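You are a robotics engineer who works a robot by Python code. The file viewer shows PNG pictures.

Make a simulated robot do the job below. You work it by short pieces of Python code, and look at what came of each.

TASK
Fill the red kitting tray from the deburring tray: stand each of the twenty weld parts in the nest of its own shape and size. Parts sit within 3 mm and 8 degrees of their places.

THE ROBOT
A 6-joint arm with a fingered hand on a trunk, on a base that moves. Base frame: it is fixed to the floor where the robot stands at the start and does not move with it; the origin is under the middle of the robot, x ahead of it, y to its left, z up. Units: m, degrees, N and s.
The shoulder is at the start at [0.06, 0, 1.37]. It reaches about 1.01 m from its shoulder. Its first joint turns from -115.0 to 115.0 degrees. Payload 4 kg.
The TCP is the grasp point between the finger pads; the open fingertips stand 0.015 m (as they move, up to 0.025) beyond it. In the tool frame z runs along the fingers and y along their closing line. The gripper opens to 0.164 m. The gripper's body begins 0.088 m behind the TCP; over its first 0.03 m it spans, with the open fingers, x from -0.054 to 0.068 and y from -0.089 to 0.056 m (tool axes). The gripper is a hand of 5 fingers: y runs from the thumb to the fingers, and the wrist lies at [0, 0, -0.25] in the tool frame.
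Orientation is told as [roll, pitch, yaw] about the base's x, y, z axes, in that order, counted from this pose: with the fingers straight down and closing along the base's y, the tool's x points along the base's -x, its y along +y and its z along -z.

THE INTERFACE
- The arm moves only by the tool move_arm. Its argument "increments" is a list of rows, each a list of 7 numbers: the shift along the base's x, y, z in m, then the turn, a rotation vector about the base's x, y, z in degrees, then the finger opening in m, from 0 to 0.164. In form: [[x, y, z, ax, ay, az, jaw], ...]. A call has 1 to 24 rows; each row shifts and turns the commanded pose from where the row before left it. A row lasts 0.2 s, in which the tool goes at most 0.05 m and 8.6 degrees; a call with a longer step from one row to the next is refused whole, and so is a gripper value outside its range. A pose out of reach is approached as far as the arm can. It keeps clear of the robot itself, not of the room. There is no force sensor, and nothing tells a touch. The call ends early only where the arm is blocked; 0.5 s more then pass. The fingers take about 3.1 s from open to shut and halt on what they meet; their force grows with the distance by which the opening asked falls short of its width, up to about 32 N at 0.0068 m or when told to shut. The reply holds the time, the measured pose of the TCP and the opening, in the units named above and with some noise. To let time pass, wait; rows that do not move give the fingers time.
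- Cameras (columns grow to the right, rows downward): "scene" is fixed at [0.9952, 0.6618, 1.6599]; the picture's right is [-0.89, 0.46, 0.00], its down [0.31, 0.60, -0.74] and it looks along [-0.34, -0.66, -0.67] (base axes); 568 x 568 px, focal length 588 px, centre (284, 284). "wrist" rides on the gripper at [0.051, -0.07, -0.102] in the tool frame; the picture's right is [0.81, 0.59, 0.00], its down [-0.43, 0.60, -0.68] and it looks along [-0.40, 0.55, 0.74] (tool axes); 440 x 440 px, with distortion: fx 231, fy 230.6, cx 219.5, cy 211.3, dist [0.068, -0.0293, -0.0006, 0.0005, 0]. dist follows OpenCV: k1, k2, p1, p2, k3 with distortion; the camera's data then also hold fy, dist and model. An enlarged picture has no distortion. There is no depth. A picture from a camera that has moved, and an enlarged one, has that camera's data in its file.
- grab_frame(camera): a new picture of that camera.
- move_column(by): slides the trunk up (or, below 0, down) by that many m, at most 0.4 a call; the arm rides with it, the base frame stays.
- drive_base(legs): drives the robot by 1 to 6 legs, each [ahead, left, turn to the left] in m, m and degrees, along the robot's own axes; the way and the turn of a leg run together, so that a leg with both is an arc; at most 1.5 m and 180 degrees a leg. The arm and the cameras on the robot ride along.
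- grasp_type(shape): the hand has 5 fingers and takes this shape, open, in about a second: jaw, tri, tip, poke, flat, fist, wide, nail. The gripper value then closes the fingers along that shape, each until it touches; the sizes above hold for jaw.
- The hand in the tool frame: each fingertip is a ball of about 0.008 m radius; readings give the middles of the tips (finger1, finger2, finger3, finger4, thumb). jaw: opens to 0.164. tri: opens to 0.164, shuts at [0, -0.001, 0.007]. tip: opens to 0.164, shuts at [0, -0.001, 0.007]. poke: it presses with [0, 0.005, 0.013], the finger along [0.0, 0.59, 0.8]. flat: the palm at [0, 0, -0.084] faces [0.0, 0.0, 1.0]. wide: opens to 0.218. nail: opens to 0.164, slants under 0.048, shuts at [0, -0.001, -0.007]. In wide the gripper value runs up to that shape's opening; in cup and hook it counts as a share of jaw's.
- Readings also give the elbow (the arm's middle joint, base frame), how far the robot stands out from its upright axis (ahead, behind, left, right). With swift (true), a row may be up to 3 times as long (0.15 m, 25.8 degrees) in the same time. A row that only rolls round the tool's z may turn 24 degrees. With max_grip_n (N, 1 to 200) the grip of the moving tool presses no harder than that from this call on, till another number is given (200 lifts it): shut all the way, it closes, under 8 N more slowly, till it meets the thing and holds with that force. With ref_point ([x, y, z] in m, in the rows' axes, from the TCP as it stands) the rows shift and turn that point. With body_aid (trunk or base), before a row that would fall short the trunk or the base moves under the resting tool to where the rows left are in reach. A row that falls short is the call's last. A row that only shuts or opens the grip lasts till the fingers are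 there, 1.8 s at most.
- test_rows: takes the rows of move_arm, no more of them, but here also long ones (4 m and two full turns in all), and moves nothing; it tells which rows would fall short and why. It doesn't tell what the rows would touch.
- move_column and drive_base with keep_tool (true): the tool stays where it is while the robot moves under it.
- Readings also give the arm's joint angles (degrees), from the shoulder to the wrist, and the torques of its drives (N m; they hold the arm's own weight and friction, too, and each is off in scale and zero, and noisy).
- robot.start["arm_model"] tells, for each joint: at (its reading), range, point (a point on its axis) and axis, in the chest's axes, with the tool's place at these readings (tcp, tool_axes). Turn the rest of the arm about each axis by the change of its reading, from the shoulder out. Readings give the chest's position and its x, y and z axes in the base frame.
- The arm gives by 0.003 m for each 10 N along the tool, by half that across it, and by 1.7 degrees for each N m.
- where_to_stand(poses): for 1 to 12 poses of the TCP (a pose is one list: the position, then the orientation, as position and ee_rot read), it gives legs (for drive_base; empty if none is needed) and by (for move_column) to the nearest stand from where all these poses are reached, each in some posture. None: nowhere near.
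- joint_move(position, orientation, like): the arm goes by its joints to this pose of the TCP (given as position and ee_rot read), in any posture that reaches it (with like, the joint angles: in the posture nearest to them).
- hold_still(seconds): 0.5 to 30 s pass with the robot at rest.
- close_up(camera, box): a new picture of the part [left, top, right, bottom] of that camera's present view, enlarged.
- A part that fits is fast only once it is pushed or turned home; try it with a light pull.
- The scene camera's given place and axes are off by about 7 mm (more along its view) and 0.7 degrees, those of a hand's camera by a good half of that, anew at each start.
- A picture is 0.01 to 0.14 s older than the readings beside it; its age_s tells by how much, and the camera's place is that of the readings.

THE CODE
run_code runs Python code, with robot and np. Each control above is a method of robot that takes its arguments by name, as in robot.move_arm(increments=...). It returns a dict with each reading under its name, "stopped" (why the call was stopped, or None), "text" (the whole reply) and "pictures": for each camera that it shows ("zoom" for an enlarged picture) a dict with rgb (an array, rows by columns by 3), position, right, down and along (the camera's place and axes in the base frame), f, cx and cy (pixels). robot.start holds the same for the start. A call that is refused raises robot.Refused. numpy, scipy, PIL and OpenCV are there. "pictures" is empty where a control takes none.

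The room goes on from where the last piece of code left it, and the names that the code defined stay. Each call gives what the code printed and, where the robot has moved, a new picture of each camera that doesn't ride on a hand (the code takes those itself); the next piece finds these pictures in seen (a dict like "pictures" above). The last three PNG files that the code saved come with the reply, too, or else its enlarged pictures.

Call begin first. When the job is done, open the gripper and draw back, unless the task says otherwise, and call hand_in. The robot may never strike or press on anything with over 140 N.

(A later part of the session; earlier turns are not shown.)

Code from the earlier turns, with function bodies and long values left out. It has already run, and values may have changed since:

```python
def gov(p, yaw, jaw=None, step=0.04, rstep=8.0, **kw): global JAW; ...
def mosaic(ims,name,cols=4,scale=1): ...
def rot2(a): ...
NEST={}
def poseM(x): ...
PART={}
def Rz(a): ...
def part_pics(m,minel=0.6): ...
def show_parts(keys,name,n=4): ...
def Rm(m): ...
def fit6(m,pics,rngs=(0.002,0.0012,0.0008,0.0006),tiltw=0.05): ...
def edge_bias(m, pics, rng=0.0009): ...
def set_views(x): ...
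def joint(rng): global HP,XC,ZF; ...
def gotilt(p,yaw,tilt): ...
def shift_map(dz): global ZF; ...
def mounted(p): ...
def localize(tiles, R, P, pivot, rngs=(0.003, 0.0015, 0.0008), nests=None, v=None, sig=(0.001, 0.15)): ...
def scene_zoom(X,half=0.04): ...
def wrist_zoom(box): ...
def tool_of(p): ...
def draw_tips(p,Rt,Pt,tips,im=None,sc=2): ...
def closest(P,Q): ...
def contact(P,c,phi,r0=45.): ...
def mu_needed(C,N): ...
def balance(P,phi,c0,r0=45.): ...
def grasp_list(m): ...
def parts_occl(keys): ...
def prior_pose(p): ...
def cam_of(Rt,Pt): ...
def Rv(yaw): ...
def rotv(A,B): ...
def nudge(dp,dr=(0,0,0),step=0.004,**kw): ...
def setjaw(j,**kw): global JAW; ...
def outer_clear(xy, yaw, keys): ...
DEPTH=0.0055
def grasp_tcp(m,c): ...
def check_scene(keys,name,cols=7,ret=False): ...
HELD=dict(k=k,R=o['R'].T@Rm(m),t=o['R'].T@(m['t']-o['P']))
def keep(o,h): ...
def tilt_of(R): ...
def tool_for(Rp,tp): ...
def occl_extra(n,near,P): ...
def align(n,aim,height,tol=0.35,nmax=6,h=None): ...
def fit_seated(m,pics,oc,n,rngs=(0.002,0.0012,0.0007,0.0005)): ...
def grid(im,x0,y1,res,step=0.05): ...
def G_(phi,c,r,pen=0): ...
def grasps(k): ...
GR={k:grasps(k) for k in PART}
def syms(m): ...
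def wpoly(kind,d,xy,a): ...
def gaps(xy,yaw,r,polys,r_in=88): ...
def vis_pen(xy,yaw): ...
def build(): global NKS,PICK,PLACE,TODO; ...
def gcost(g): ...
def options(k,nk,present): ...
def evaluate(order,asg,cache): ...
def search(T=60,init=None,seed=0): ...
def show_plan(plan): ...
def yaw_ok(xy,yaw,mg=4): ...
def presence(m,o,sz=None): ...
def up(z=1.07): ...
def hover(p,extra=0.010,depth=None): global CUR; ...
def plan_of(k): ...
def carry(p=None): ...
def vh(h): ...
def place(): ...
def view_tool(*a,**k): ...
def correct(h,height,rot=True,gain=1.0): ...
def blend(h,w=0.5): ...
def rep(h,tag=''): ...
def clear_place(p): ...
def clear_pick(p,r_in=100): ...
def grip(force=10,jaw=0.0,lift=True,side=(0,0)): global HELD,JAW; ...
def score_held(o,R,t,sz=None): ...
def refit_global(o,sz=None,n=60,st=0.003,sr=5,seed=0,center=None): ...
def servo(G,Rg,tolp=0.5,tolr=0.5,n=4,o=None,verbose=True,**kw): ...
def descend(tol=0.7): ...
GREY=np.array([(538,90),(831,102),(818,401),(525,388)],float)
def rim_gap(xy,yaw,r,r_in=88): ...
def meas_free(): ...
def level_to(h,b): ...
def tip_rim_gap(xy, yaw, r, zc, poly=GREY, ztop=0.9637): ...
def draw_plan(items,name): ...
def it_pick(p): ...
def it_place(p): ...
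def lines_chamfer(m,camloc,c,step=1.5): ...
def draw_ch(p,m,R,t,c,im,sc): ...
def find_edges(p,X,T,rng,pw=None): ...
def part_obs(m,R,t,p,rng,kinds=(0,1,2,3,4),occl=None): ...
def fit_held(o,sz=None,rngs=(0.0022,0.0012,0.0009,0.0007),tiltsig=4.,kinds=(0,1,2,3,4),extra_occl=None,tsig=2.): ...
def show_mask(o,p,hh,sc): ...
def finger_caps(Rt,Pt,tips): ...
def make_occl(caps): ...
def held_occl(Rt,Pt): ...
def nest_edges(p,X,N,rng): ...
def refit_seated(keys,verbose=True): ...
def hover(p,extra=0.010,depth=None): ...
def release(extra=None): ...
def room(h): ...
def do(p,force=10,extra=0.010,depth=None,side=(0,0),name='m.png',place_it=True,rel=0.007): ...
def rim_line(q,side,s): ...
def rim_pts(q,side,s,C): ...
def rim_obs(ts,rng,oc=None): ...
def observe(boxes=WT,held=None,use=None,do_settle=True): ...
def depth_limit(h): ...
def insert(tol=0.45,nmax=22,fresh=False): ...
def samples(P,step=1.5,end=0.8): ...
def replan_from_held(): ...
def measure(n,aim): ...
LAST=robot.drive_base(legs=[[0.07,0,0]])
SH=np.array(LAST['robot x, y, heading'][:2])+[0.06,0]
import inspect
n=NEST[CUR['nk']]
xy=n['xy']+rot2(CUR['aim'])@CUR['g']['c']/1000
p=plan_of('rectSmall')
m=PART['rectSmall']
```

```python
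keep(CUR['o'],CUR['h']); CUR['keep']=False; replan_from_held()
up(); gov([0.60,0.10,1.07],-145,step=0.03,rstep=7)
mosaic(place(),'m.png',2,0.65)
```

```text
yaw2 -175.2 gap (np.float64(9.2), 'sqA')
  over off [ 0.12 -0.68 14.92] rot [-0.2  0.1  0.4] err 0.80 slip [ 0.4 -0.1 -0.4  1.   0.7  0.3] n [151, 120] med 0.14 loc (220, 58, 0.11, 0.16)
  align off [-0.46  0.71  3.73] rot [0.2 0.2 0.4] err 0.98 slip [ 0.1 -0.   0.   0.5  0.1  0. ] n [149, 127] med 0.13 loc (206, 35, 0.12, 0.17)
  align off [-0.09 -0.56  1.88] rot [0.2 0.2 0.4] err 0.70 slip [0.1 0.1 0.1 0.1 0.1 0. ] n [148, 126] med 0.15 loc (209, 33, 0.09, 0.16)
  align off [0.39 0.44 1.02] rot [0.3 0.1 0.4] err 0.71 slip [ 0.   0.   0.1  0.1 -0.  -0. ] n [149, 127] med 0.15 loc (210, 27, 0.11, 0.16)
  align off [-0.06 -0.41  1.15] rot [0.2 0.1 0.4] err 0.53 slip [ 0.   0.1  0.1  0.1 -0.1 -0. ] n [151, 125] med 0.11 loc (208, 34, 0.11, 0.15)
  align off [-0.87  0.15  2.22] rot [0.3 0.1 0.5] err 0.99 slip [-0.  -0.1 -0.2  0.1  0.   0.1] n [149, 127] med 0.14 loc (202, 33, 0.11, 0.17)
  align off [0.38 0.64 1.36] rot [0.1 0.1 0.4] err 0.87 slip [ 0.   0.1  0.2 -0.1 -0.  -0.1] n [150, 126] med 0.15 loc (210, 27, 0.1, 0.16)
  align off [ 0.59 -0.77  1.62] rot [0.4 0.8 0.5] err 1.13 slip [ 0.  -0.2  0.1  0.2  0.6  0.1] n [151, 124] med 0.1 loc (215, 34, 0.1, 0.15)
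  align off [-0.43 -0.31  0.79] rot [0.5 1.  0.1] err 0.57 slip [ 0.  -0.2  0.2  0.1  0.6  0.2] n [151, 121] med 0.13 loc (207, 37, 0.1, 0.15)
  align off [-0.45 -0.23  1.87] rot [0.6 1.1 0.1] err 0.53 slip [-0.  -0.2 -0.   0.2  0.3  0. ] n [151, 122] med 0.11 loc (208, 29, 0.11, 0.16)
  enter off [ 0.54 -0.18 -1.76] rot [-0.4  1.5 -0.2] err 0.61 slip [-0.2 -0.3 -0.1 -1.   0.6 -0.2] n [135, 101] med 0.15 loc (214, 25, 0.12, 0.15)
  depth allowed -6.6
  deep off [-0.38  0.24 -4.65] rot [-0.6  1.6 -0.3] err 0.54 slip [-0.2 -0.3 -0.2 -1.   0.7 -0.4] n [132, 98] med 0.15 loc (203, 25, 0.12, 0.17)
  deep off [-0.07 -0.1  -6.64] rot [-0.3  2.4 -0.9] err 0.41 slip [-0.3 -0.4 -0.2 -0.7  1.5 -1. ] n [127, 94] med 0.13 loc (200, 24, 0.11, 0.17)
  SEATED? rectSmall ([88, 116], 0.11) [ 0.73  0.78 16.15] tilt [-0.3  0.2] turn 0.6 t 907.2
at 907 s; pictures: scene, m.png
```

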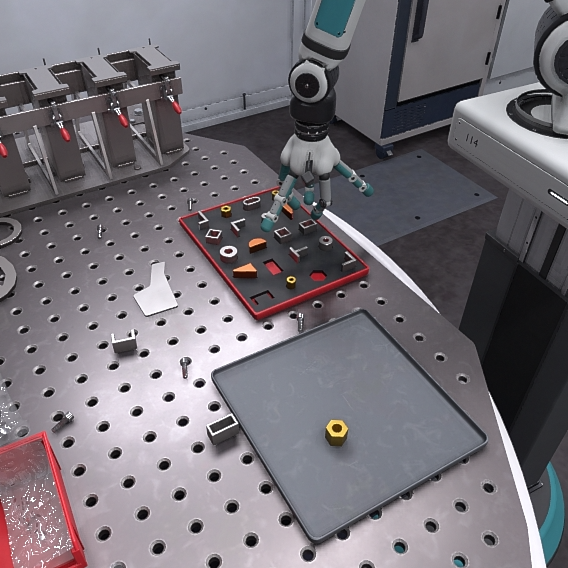

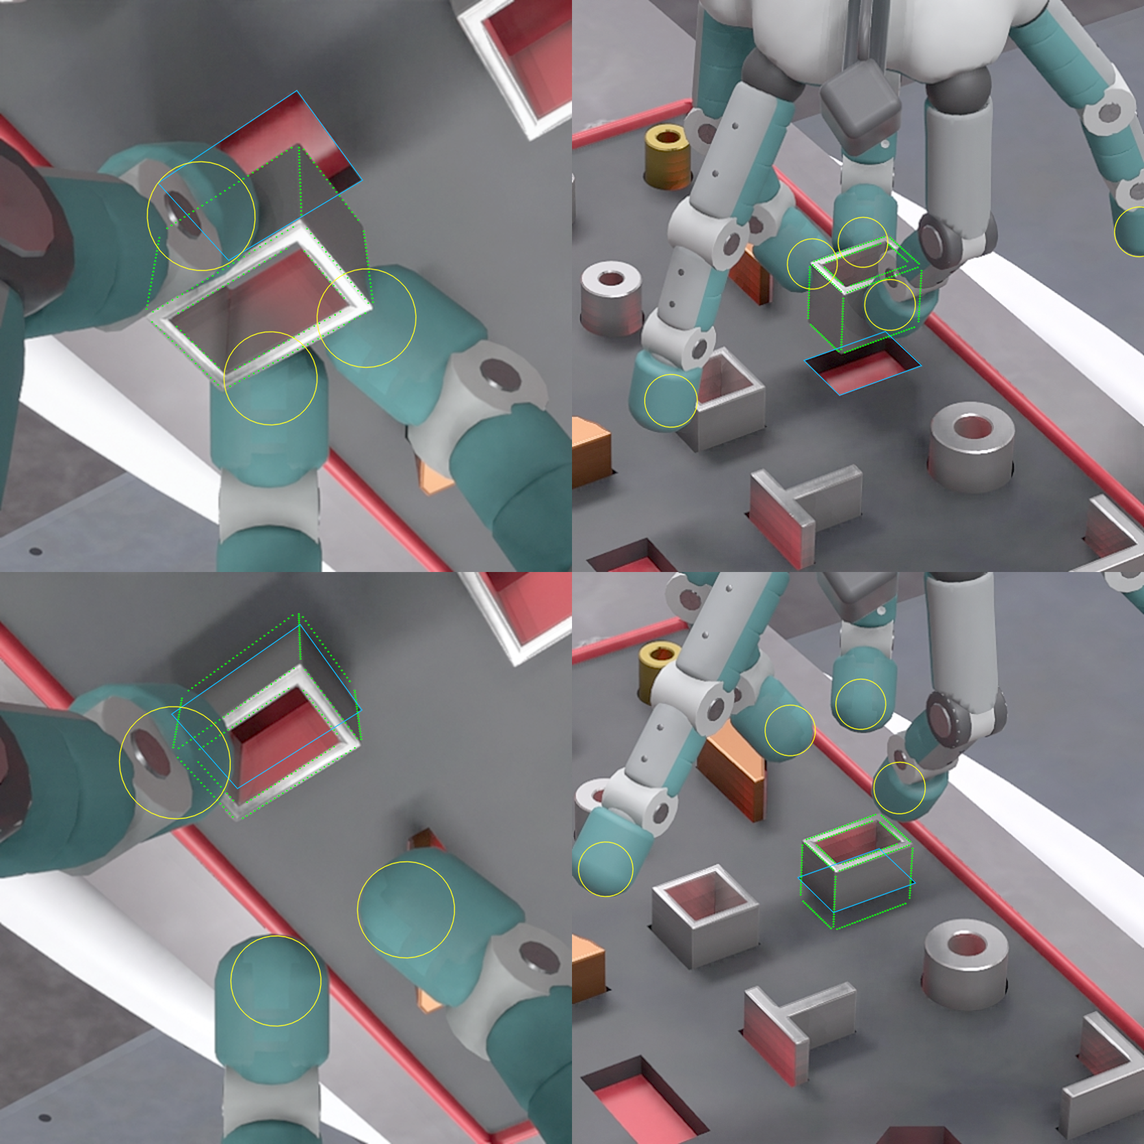

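```python
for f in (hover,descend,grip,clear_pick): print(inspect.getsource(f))
p=plan_of('rectBig'); m=PART['rectBig']; print({k:p[k] for k in p if k in('k','nk','g','yaw1','yaw2','yaw','aim')},m['t'],m['a'],m['d'],clear_pick(p),clear_place(p))
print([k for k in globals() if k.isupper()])
```

```text
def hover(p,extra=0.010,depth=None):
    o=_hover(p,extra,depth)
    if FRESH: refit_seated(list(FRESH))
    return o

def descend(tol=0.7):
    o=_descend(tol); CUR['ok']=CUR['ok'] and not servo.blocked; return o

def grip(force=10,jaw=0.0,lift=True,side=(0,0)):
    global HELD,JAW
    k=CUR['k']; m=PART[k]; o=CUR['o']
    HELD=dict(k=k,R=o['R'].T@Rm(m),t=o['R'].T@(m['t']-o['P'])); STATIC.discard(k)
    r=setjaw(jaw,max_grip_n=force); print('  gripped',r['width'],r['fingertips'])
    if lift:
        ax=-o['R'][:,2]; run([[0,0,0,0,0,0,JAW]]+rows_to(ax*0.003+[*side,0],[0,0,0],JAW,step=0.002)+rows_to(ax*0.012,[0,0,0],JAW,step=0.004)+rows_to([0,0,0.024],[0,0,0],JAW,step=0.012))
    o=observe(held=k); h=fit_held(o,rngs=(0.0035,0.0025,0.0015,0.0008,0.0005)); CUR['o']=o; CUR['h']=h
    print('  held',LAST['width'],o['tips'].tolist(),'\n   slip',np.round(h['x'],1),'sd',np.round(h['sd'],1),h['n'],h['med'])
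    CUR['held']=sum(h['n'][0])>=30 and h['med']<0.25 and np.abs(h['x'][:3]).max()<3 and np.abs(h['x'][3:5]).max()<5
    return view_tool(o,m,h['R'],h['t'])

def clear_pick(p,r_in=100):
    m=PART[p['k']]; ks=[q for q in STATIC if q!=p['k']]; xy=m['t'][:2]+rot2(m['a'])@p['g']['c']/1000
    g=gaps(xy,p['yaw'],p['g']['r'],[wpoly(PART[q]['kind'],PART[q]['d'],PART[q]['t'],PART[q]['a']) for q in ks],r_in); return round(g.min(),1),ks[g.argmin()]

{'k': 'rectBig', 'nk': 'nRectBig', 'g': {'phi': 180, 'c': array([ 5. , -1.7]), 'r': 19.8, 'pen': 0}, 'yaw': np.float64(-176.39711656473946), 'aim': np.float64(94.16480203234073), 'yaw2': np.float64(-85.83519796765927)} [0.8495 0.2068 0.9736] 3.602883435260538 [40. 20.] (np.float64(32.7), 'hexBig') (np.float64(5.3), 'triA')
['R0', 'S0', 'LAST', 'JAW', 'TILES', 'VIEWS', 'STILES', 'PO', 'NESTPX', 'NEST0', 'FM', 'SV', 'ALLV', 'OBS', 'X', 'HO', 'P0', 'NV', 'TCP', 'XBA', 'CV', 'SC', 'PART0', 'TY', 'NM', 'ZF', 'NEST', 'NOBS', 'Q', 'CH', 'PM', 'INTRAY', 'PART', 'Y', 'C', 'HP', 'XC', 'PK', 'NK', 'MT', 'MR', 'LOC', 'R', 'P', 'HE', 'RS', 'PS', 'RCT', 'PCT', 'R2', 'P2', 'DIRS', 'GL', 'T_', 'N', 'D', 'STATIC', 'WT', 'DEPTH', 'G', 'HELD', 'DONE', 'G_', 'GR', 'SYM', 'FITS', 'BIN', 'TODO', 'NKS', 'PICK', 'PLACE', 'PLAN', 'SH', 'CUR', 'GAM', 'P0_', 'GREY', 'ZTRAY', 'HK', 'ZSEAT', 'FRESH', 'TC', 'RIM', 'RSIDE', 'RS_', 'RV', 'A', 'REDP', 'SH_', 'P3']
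at 907 s; pictures: none, as the robot has not moved
```

```python
print(GREY)
up()
o=hover(p,0.008,0.005); CUR['rel']=0.004
print(CUR['ok'])
mosaic(view_tool(o,m,Rm(m),m['t']),'m.png',2,0.8)
```

```text
[[538.  90.]
 [831. 102.]
 [818. 401.]
 [525. 388.]]
hover rectBig [ 0.88  0.43 -0.04  0.   -0.   -0.  ] (111, 0, 0.18, 0.5) [(102, 106, 132)] [-8.0, 55.0, 0.0, 84.8, 0.1, 40.3, 94.4]
  seat rectSmall [0.71 0.68] -0.2 134 0.05
True
at 914 s; pictures: scene, m.png
```

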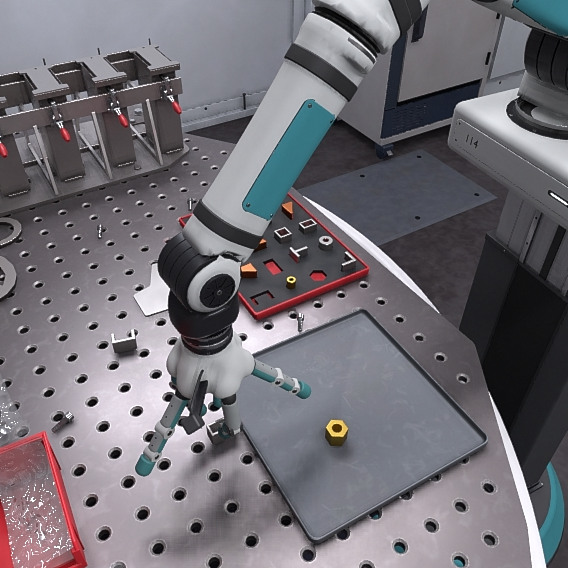

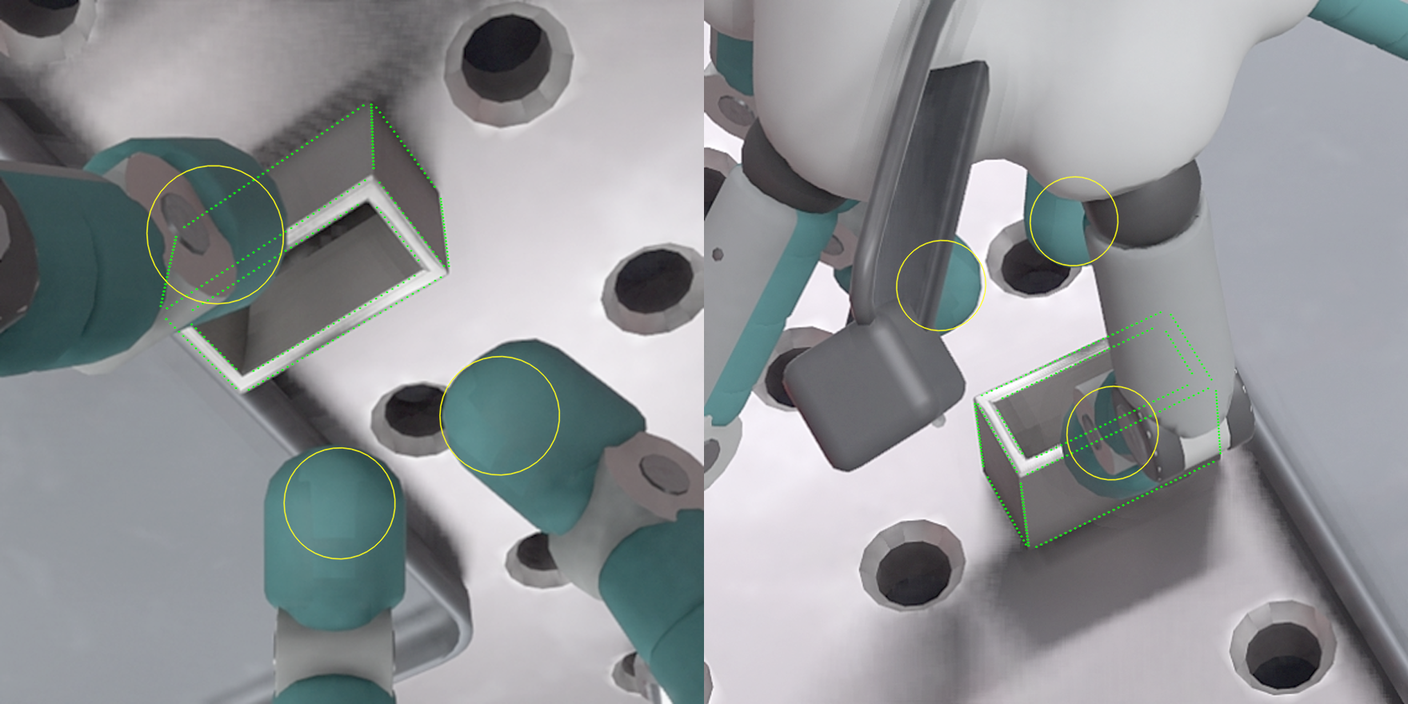

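```python
o=descend(); print(CUR['ok'], np.round(o['tips']@o['R'].T+o['P'],4))
if CUR['ok']:
    ims=grip(10,side=(0.0015,0)); R0_,t0=HELD['R'].copy(),HELD['t'].copy()
    h=refit_global(CUR['o'],n=20,st=0.0012,sr=2); CUR['h']=h; dt=(HELD['t']-t0)*1000; dr=rotv(HELD['R'],R0_)
    print('  in hand',round(h['score']),np.round(dt,1),np.round(dr,1),h['med']); ims=view_tool(CUR['o'],m,h['R'],h['t'])
else: ims=view_tool(o,m,Rm(m),m['t'])
mosaic(ims,'m.png',2,0.8)
```

```text
above [ -0.1  -0.6 -12.6] (142, 0, 0.17, 0.45)
  servo [-0.54  0.57 -0.37] [-0.04  0.24  0.14] (144, 0, 0.17, 0.43)
  at part [(131, 132, 132)]
True [[0.9657 0.2481 0.9879]
 [0.8696 0.1861 0.969 ]
 [0.8428 0.1844 0.9697]
 [0.7401 0.2345 0.9857]
 [0.8541 0.2289 0.9687]]
  gripped 0.0189 [[0.1048, -0.0339, -0.0035], [0.009, 0.014, 0.0057], [-0.0084, 0.013, 0.0057], [-0.1055, -0.034, -0.0038], [-0.0003, -0.0181, 0.0059]]
  held 0.0186 [[0.089, -0.0301, 0.005], [0.0081, 0.0125, 0.0061], [-0.0101, 0.0123, 0.0063], [-0.0892, -0.0288, 0.0048], [0.0003, -0.0178, 0.0069]] 
   slip [-1.8 -2.9 -4.1  3.7 -3.2 -2.6] sd [0.1 0.2 0.3 0.5 0.3 0.4] [[71, 39, 19, 11, 12]] 0.29
  in hand 85 [-2.1  2.9  4.2] [4.2 3.4 3.2] 0.25
at 922 s; pictures: scene, m.png
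```

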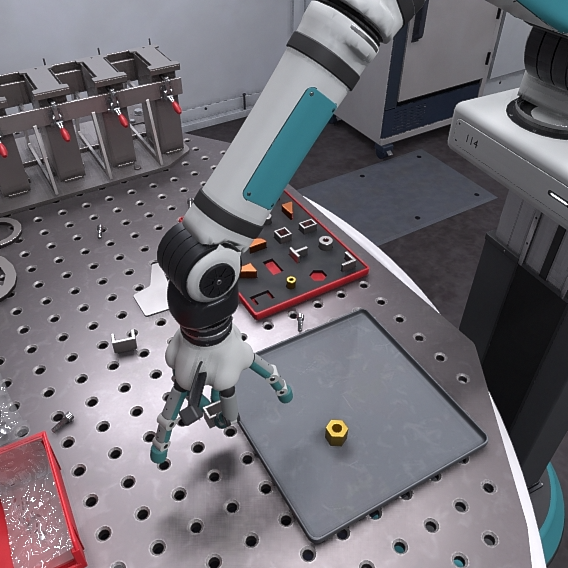

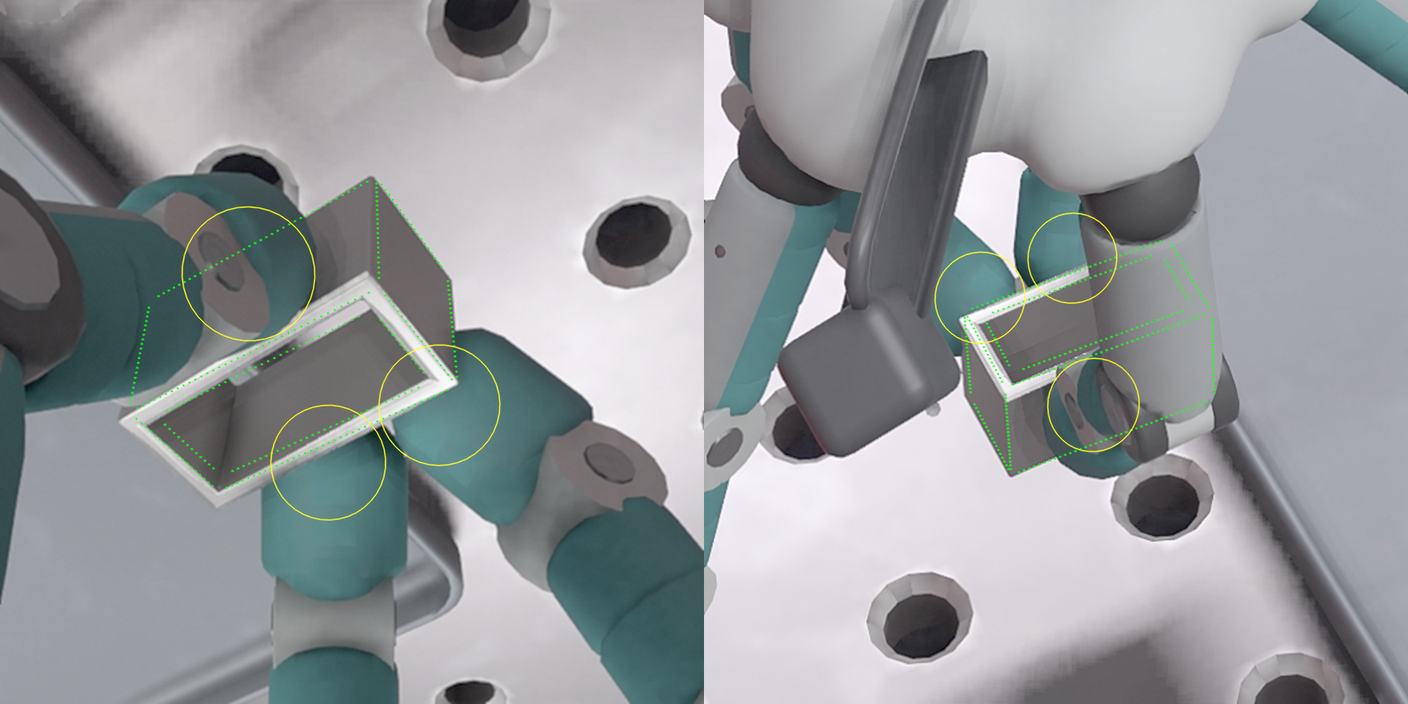

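```python
HELD['R'],HELD['t']=R0_.copy(),t0.copy()
sz=scene_zoom(CUR['o']['P'],0.04)
h=refit_global(CUR['o'],sz,n=60,st=0.0018,sr=3); CUR['h']=h; dt=(HELD['t']-t0)*1000; dr=rotv(HELD['R'],R0_)
print('  in hand',round(h['score']),np.round(dt,1),np.round(dr,1),h['med'],h['n']); mosaic(view_tool(CUR['o'],m,h['R'],h['t'],sz=sz),'m.png',2,0.8)
```

```text
  in hand 162 [-0.1 -0.5 -0.5] [-1.8  1.1  0.4] 0.21 [[72, 51, 19, 16, 14], [24, 27, 17, 0, 14]]
at 922 s; pictures: m.png
```

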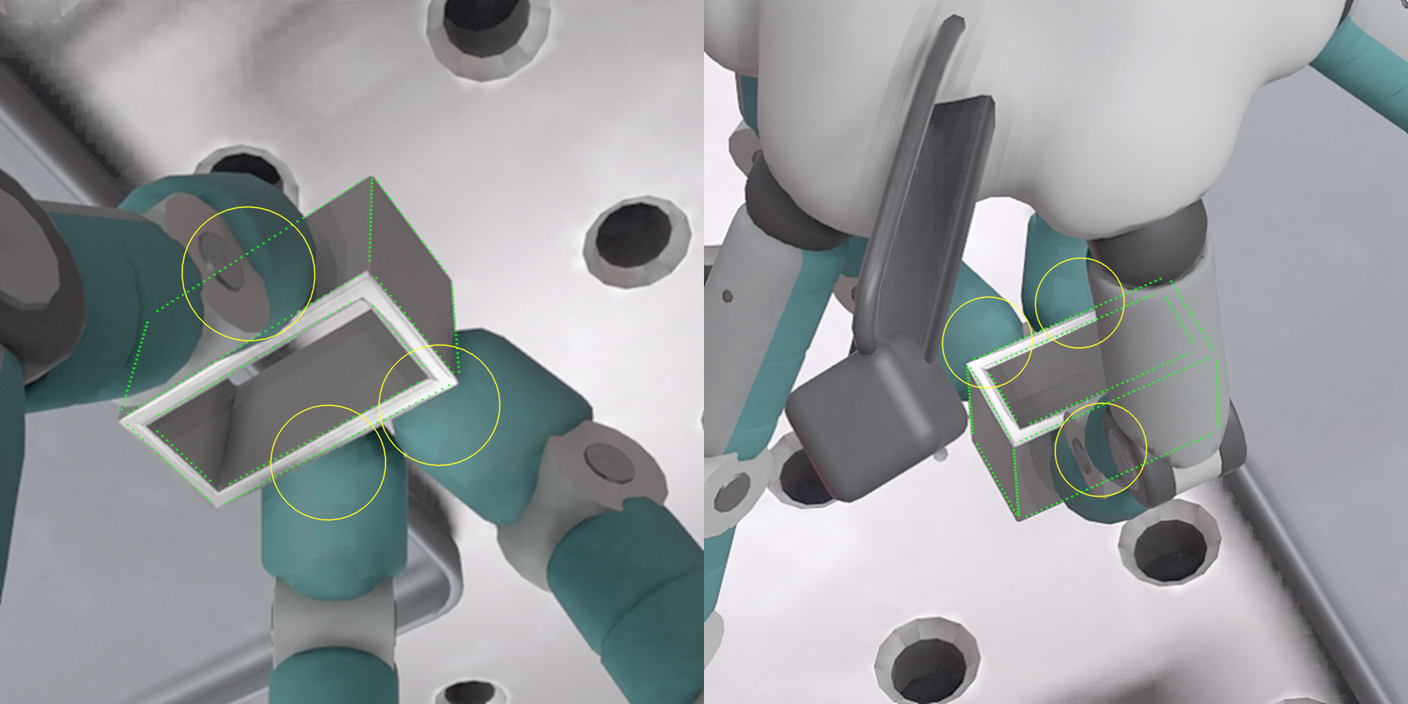

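```python
keep(CUR['o'],CUR['h']); CUR['keep']=False; replan_from_held(); print(DEPTH, CUR['g'])
mosaic(place(),'m.png',2,0.65)
```

```text
yaw2 -85.6 gap (np.float64(4.1), 'triA')
0.0055 {'phi': np.float64(180.26925070592415), 'c': array([ 5.6082, -2.7724]), 'r': 19.8, 'pen': 0}
  over off [ 0.35  0.95 17.75] rot [ 1.2 -0.5  0.2] err 1.09 slip [0.3 0.  0.7 0.3 1.3 0.1] n [179, 107] med 0.15 loc (277, 81, 0.11, 0.12)
  align off [-0.02 -0.1   3.15] rot [ 0.  -0.2  0.2] err 0.19 slip [ 0.   0.  -0.   0.   0.3 -0. ] n [180, 110] med 0.15 loc (253, 61, 0.14, 0.13)
  align off [0.01 0.04 1.03] rot [-0.7  0.4  0.3] err 0.14 slip [ 0.2  0.  -0.1 -0.7  0.8  0. ] n [180, 112] med 0.11 loc (243, 37, 0.19, 0.14)
  enter off [ 0.03  0.18 -1.1 ] rot [-1.   0.8 -0. ] err 0.19 slip [ 0.2 -0.2 -0.1 -0.7  0.8 -0.3] n [164, 99] med 0.14 loc (219, 36, 0.18, 0.15)
  depth allowed -3.0
  deep off [-0.37 -0.26 -3.06] rot [-0.9  0.9 -0.5] err 0.64 slip [ 0.1 -0.3 -0.1 -0.6  0.9 -0.8] n [161, 96] med 0.14 loc (215, 35, 0.19, 0.17)
  SEATED? rectBig ([93, 106], 0.12) [-0.27  0.21 16.11] tilt [ 0.  -0.1] turn 0.4 t 938.1
at 938 s; pictures: scene, m.png
```

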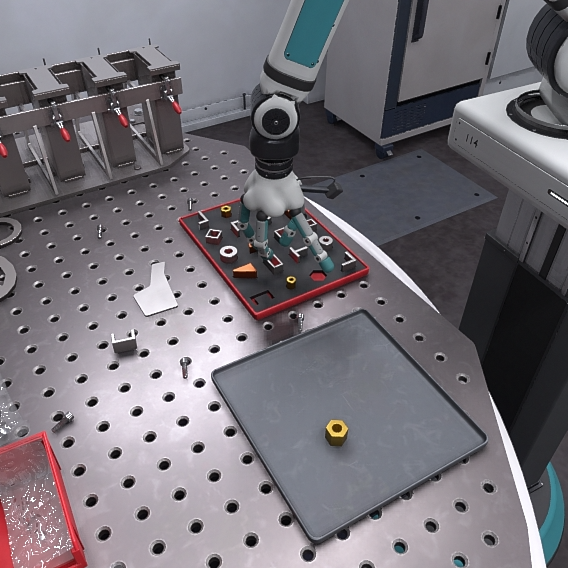

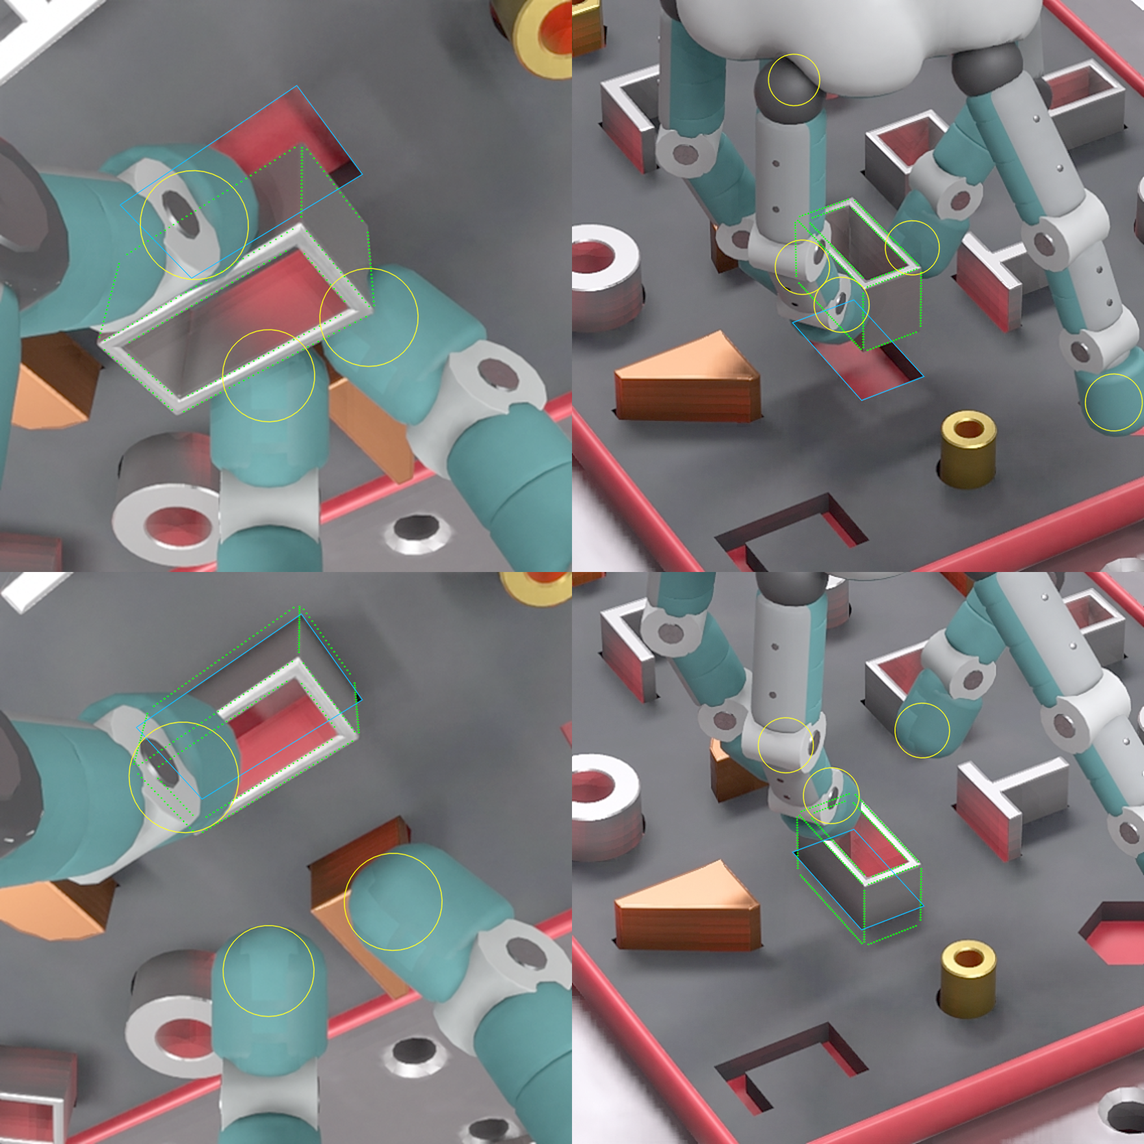

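```python
p=plan_of('chan'); m=PART['chan']; print(p,m['t'],m['a'],m['d'],m['tilt'],clear_pick(p),clear_place(p))
for g in GR['chan']: print(g)
print(np.round(wpoly(m['kind'],m['d'],np.zeros(3),0),1))
print(LAST['joint angles'])
```

```text
{'k': 'chan', 'nk': 'nChan', 'g': {'phi': 180, 'c': array([ 0. , -9.4]), 'r': 11.6, 'pen': 2}, 'yaw': np.float64(-9.673809582457068), 'aim': np.float64(4.091947012251565), 'yaw2': np.float64(-175.90805298774842), 'gap': (99.0, 12.4)} [ 0.9271 -0.0161  0.9736] 170.32619041754302 [36. 22.  5.] [0. 0.] (np.float64(99.0), 'brassB') (np.float64(12.6), 'brassB')
{'phi': 90, 'c': array([-1.7,  0. ]), 'r': 27.6, 'pen': 0}
{'phi': 270, 'c': array([1.7, 0. ]), 'r': 27.6, 'pen': 0}
{'phi': 180, 'c': array([ 0. , -9.4]), 'r': 11.6, 'pen': 2}
[[-18. -11.]
 [ 18. -11.]
 [ 18.  11.]
 [ 13.  11.]
 [ 13.  -6.]
 [-13.  -6.]
 [-13.  11.]
 [-18.  11.]]
[26.5, 35.2, 0.0, 123.5, -3.1, 20.6, -27.8]
at 938 s; pictures: none, as the robot has not moved
```

```python
o=hover(p,0.009,None); CUR['rel']=0.007
print(CUR['ok'])
mosaic(view_tool(o,m,Rm(m),m['t']),'m.png',2,0.8)
```

```text
hover chan [ 0.52 -1.35 -0.49 -0.01 -0.    0.  ] (69, 0, 0.25, 0.56) [(43, 57, 88)] [11.4, 66.4, 0.0, 62.0, -0.2, 51.2, -91.1]
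  seat rectBig [-0.38  0.12] 0.1 162 0.08
True
at 944 s; pictures: scene, m.png
```

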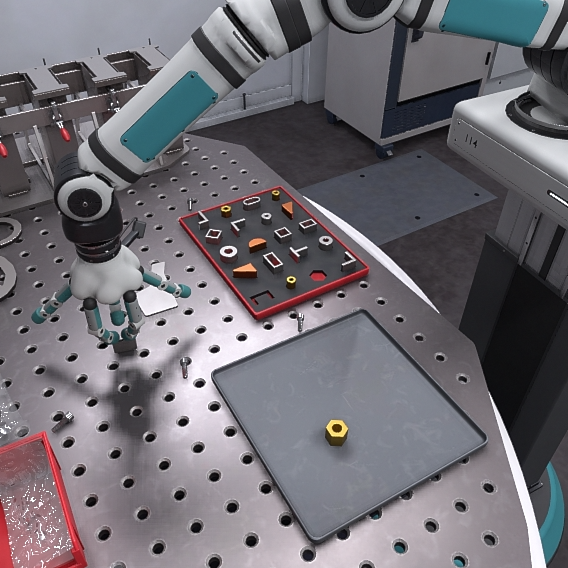

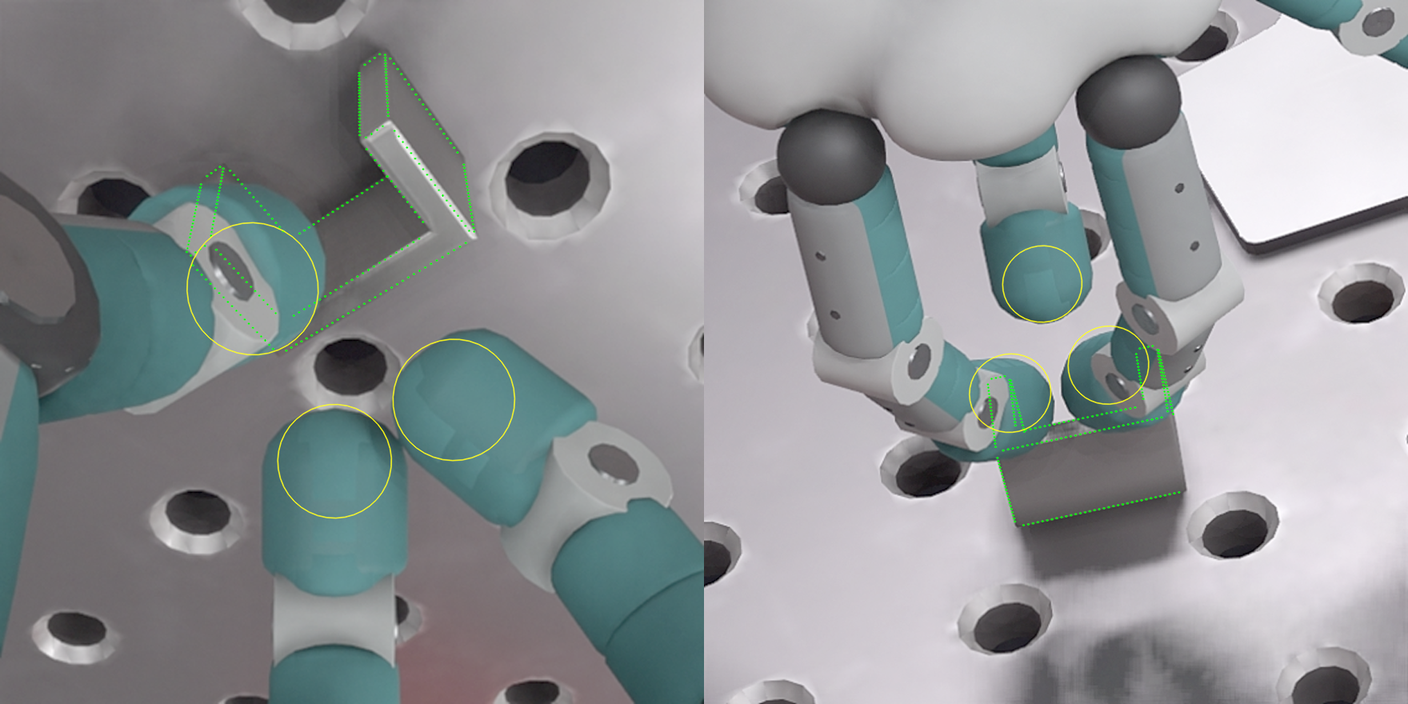

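```python
o=descend(); print(CUR['ok'], np.round(o['tips']@o['R'].T+o['P'],4))
ims0=view_tool(o,m,Rm(m),m['t'])
if CUR['ok']:
    ims=grip(7); R0_,t0=HELD['R'].copy(),HELD['t'].copy(); sz=scene_zoom(CUR['o']['P'],0.04)
    h=refit_global(CUR['o'],sz,n=40,st=0.0015,sr=3); CUR['h']=h; dt=(HELD['t']-t0)*1000; dr=rotv(HELD['R'],R0_)
    print('  in hand',round(h['score']),np.round(dt,1),np.round(dr,1),h['med']); ims=view_tool(CUR['o'],m,h['R'],h['t'],sz=sz)
else: ims=[]
mosaic(ims0+ims,'m.png',2,0.7)
```

```text
above [  0.2   0.  -14.2] (71, 0, 0.25, 0.52)
  servo [ 0.16 -0.3   0.88] [ 0.01 -0.3  -0.33] (89, 0, 0.14, 0.46)
  servo [-0.12  0.17  0.09] [-0.04 -0.3  -0.28] (89, 0, 0.13, 0.45)
  at part [(64, 77, 88)]
True [[ 0.815  -0.0224  0.9835]
 [ 0.9208  0.0072  0.9692]
 [ 0.9407  0.0047  0.9675]
 [ 1.0342 -0.0622  0.9856]
 [ 0.9269 -0.0227  0.968 ]]
  gripped 0.0 [[0.109, -0.0351, -0.0066], [0.0068, 0.008, 0.0076], [-0.0056, 0.007, 0.0079], [-0.1127, -0.0365, -0.0102], [-0.0002, -0.0098, 0.0085]]
  held 0.0 [[0.0928, -0.03, 0.0044], [0.007, 0.0079, 0.0067], [-0.0055, 0.0072, 0.0104], [-0.0891, -0.0289, 0.0048], [-0.001, -0.0088, 0.0071]] 
   slip [-1.1 -0.6  1.5 -2.1  2.8 -1.7] sd [0.3 0.4 0.5 0.6 0.3 0.3] [[62, 0, 19, 28, 4]] 0.08
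  in hand 92 [ 0.6 -0.  -0.5] [3.  2.6 1.3] 0.11
at 952 s; pictures: scene, m.png
```

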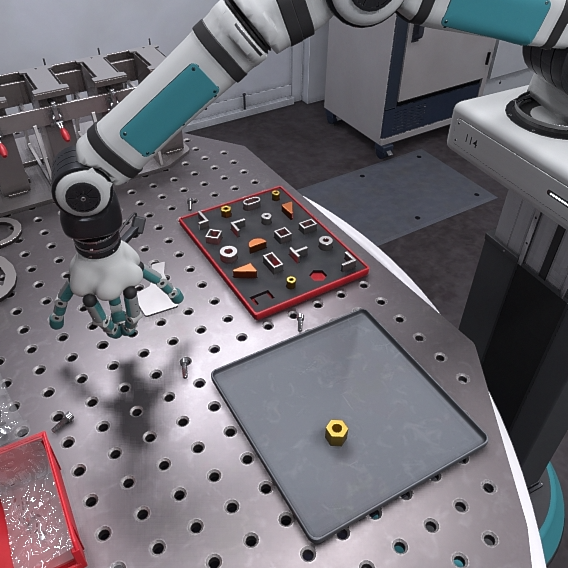

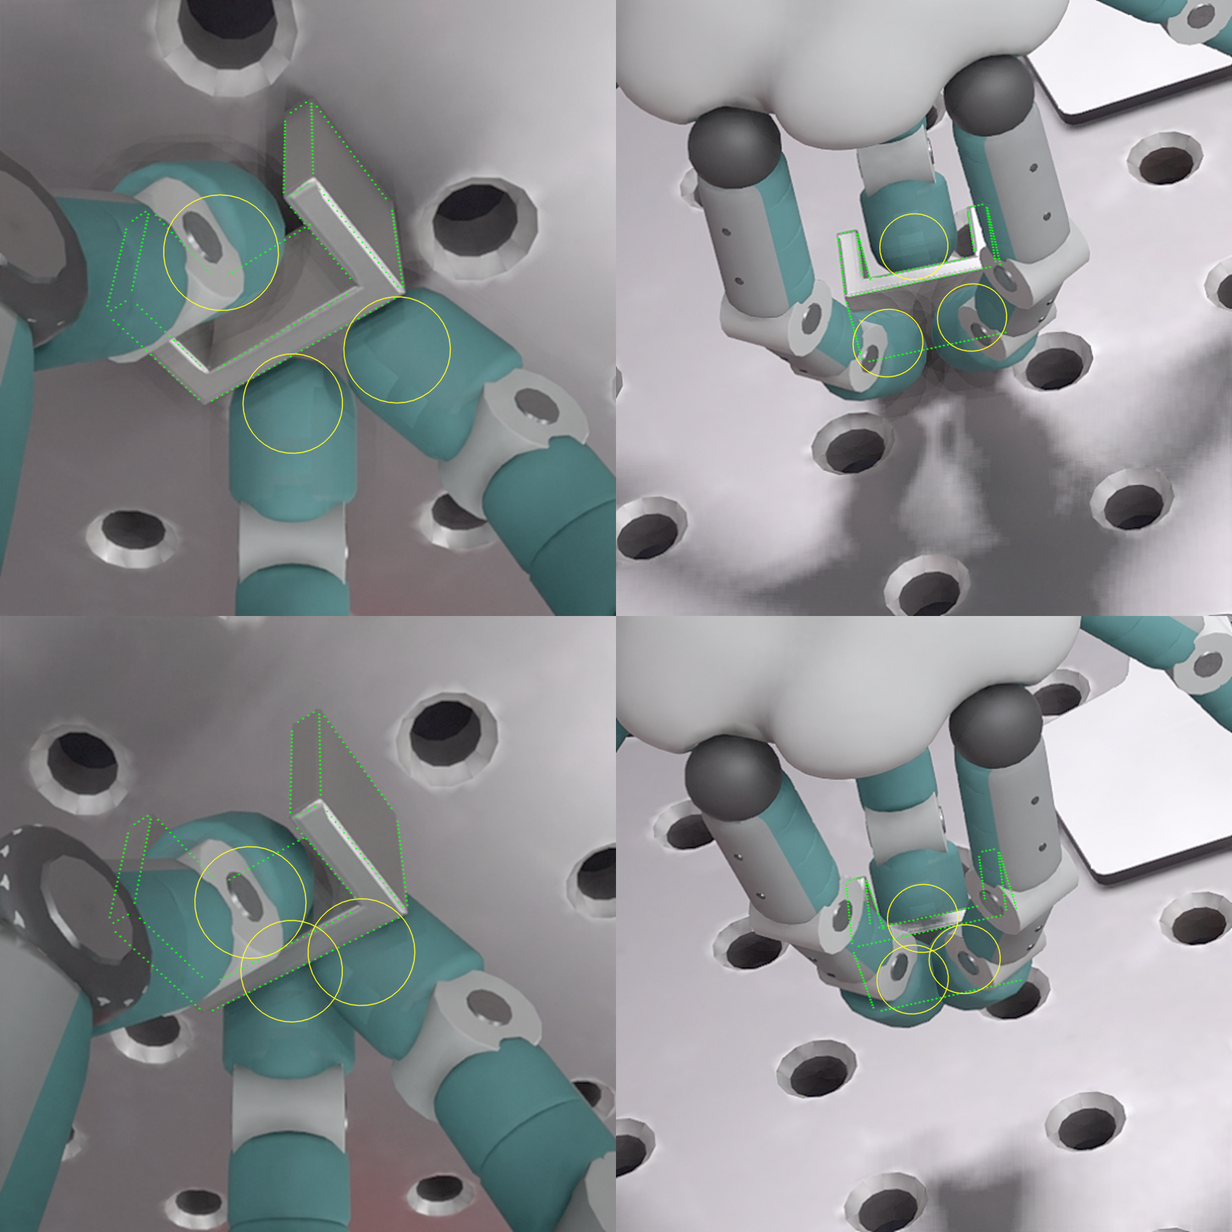

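```python
keep(CUR['o'],CUR['h']); CUR['keep']=False; replan_from_held()
h=carry(); print(h['o']['tips'],room(h),h['n'],h['sd']); mosaic(vh(h),'m.png',2,0.8)
```

```text
yaw2 -174.4 gap (np.float64(12.5), 'brassB')
  over off [ 2.8   0.16 16.31] rot [ 0.7 -2.8 -2.4] err 3.38 slip [-0.   1.3 -0.6 -2.3 -0.4 -2.4] n [119, 143] med 0.11 loc (118, 67, 0.1, 0.2)
[[ 0.0901 -0.0305  0.0055]
 [ 0.0056  0.0068  0.0072]
 [-0.0055  0.0061  0.0084]
 [-0.0891 -0.0289  0.0048]
 [ 0.     -0.0102  0.0084]] [ 5.2  7.7  7.  14.1  6.6] [[60, 0, 17, 28, 14], [46, 0, 29, 42, 26]] [0.0846 0.1833 0.2044 0.43   0.1689 0.1747]
at 961 s; pictures: scene, m.png
```

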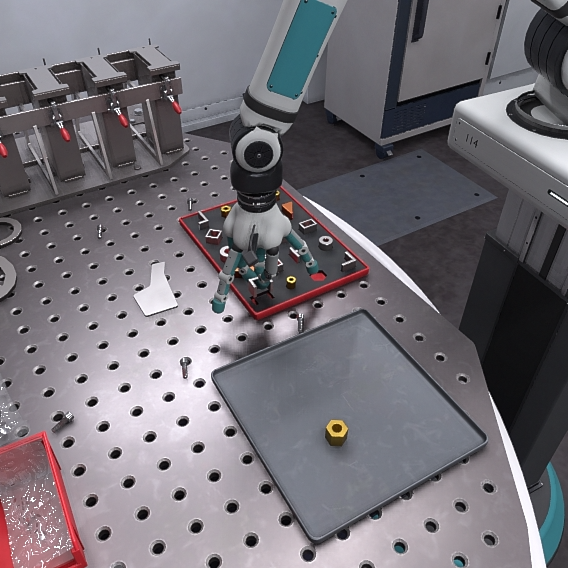

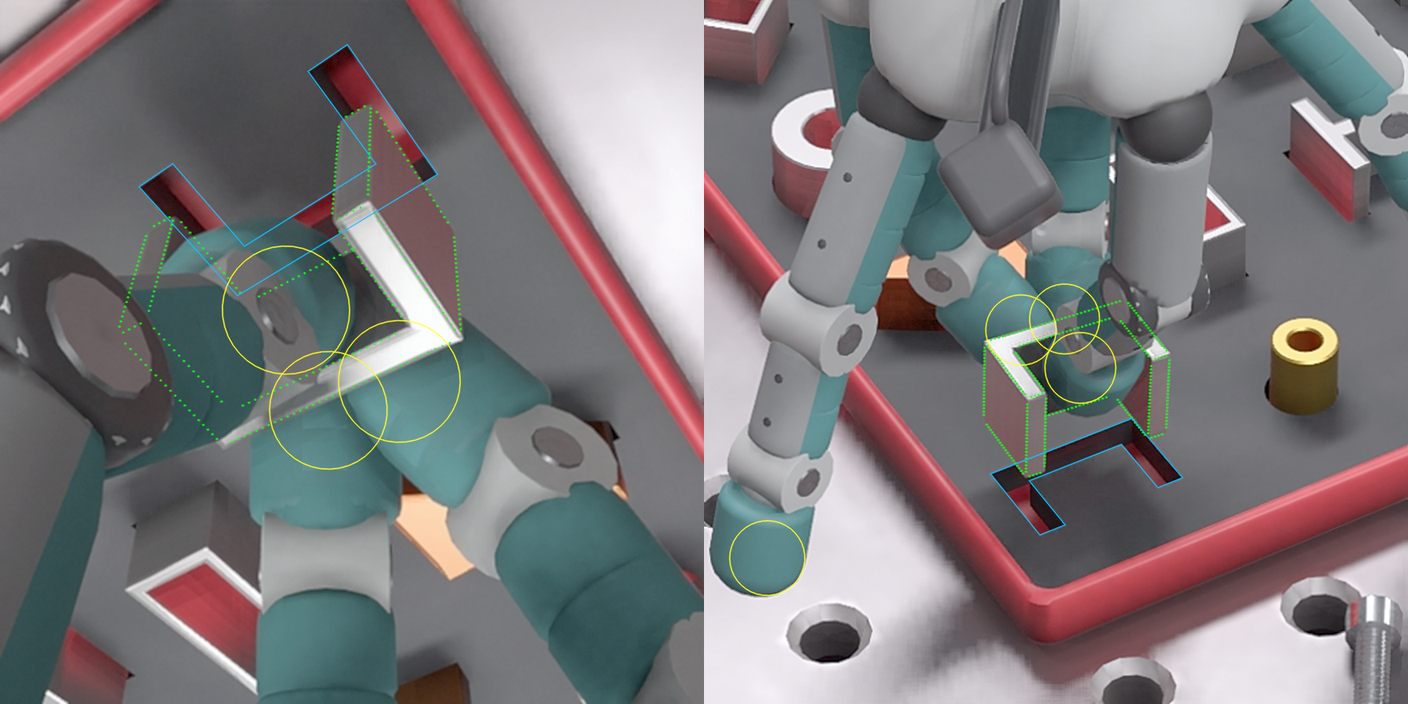

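```python
h=insert(); print(CUR['in'],h['high'],h['low'],room(h))
mosaic(vh(h)+(release() if CUR['in'] else []),'m.png',2,0.65)
```

```text
align off [-0.53  0.25  7.14] rot [0.7 0.  0.4] err 0.72 slip [ 0.  -0.1 -0.3 -0.2 -0.1  0.1] n [119, 138] med 0.1 loc (116, 89, 0.09, 0.17)
  align off [-0.84  0.71  3.27] rot [0.7 0.  0.5] err 1.28 slip [ 0.  -0.1 -0.2 -0.1  0.   0.2] n [119, 141] med 0.1 loc (107, 78, 0.09, 0.17)
  align off [ 0.76 -0.96  1.26] rot [0.5 0.2 0.1] err 1.25 slip [ 0.  -0.1 -0.1 -0.3  0.1  0.1] n [120, 140] med 0.1 loc (108, 67, 0.08, 0.17)
  align off [-0.42 -0.52  2.36] rot [0.4 0.2 0. ] err 0.67 slip [ 0.1  0.2  0.3 -0.1 -0.  -0. ] n [119, 141] med 0.1 loc (108, 84, 0.09, 0.17)
  align off [ 0.48 -0.08  0.64] rot [0.3 0.3 0.1] err 0.51 slip [ 0.  -0.  -0.1 -0.2  0.1 -0. ] n [119, 144] med 0.1 loc (102, 59, 0.09, 0.18)
  align off [ 0.16 -0.32  1.6 ] rot [0.4 0.2 0.1] err 0.41 slip [-0.  -0.1 -0.1 -0.1 -0.1  0.1] n [120, 140] med 0.1 loc (106, 60, 0.07, 0.18)
  enter off [-0.41  0.55 -1.02] rot [0.7 0.1 0.1] err 0.72 slip [-0.  -0.1 -0.   0.3 -0.1  0. ] n [116, 134] med 0.1 loc (99, 73, 0.1, 0.18)
  depth allowed -5.5
  deep off [-0.09  0.64 -4.6 ] rot [ 0.9 -0.2  0.2] err 0.72 slip [ 0.  -0.1 -0.   0.5 -0.3  0.2] n [98, 101] med 0.1 loc (92, 55, 0.08, 0.18)
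  deep off [ 0.45 -0.01 -5.55] rot [ 1.2 -0.1  0.3] err 0.51 slip [ 0.  -0.1 -0.1  0.8 -0.2  0.2] n [96, 105] med 0.1 loc (92, 56, 0.09, 0.18)
True -5.269041392453544 -5.828599456496164 [ 5.1  8.1  7.5 14.8  7. ]
  SEATED? chan ([90, 118], 0.1) [ 0.06 -0.07 15.86] tilt [0.7 0.2] turn 0.5 t 975.3
at 975 s; pictures: scene, m.png
```

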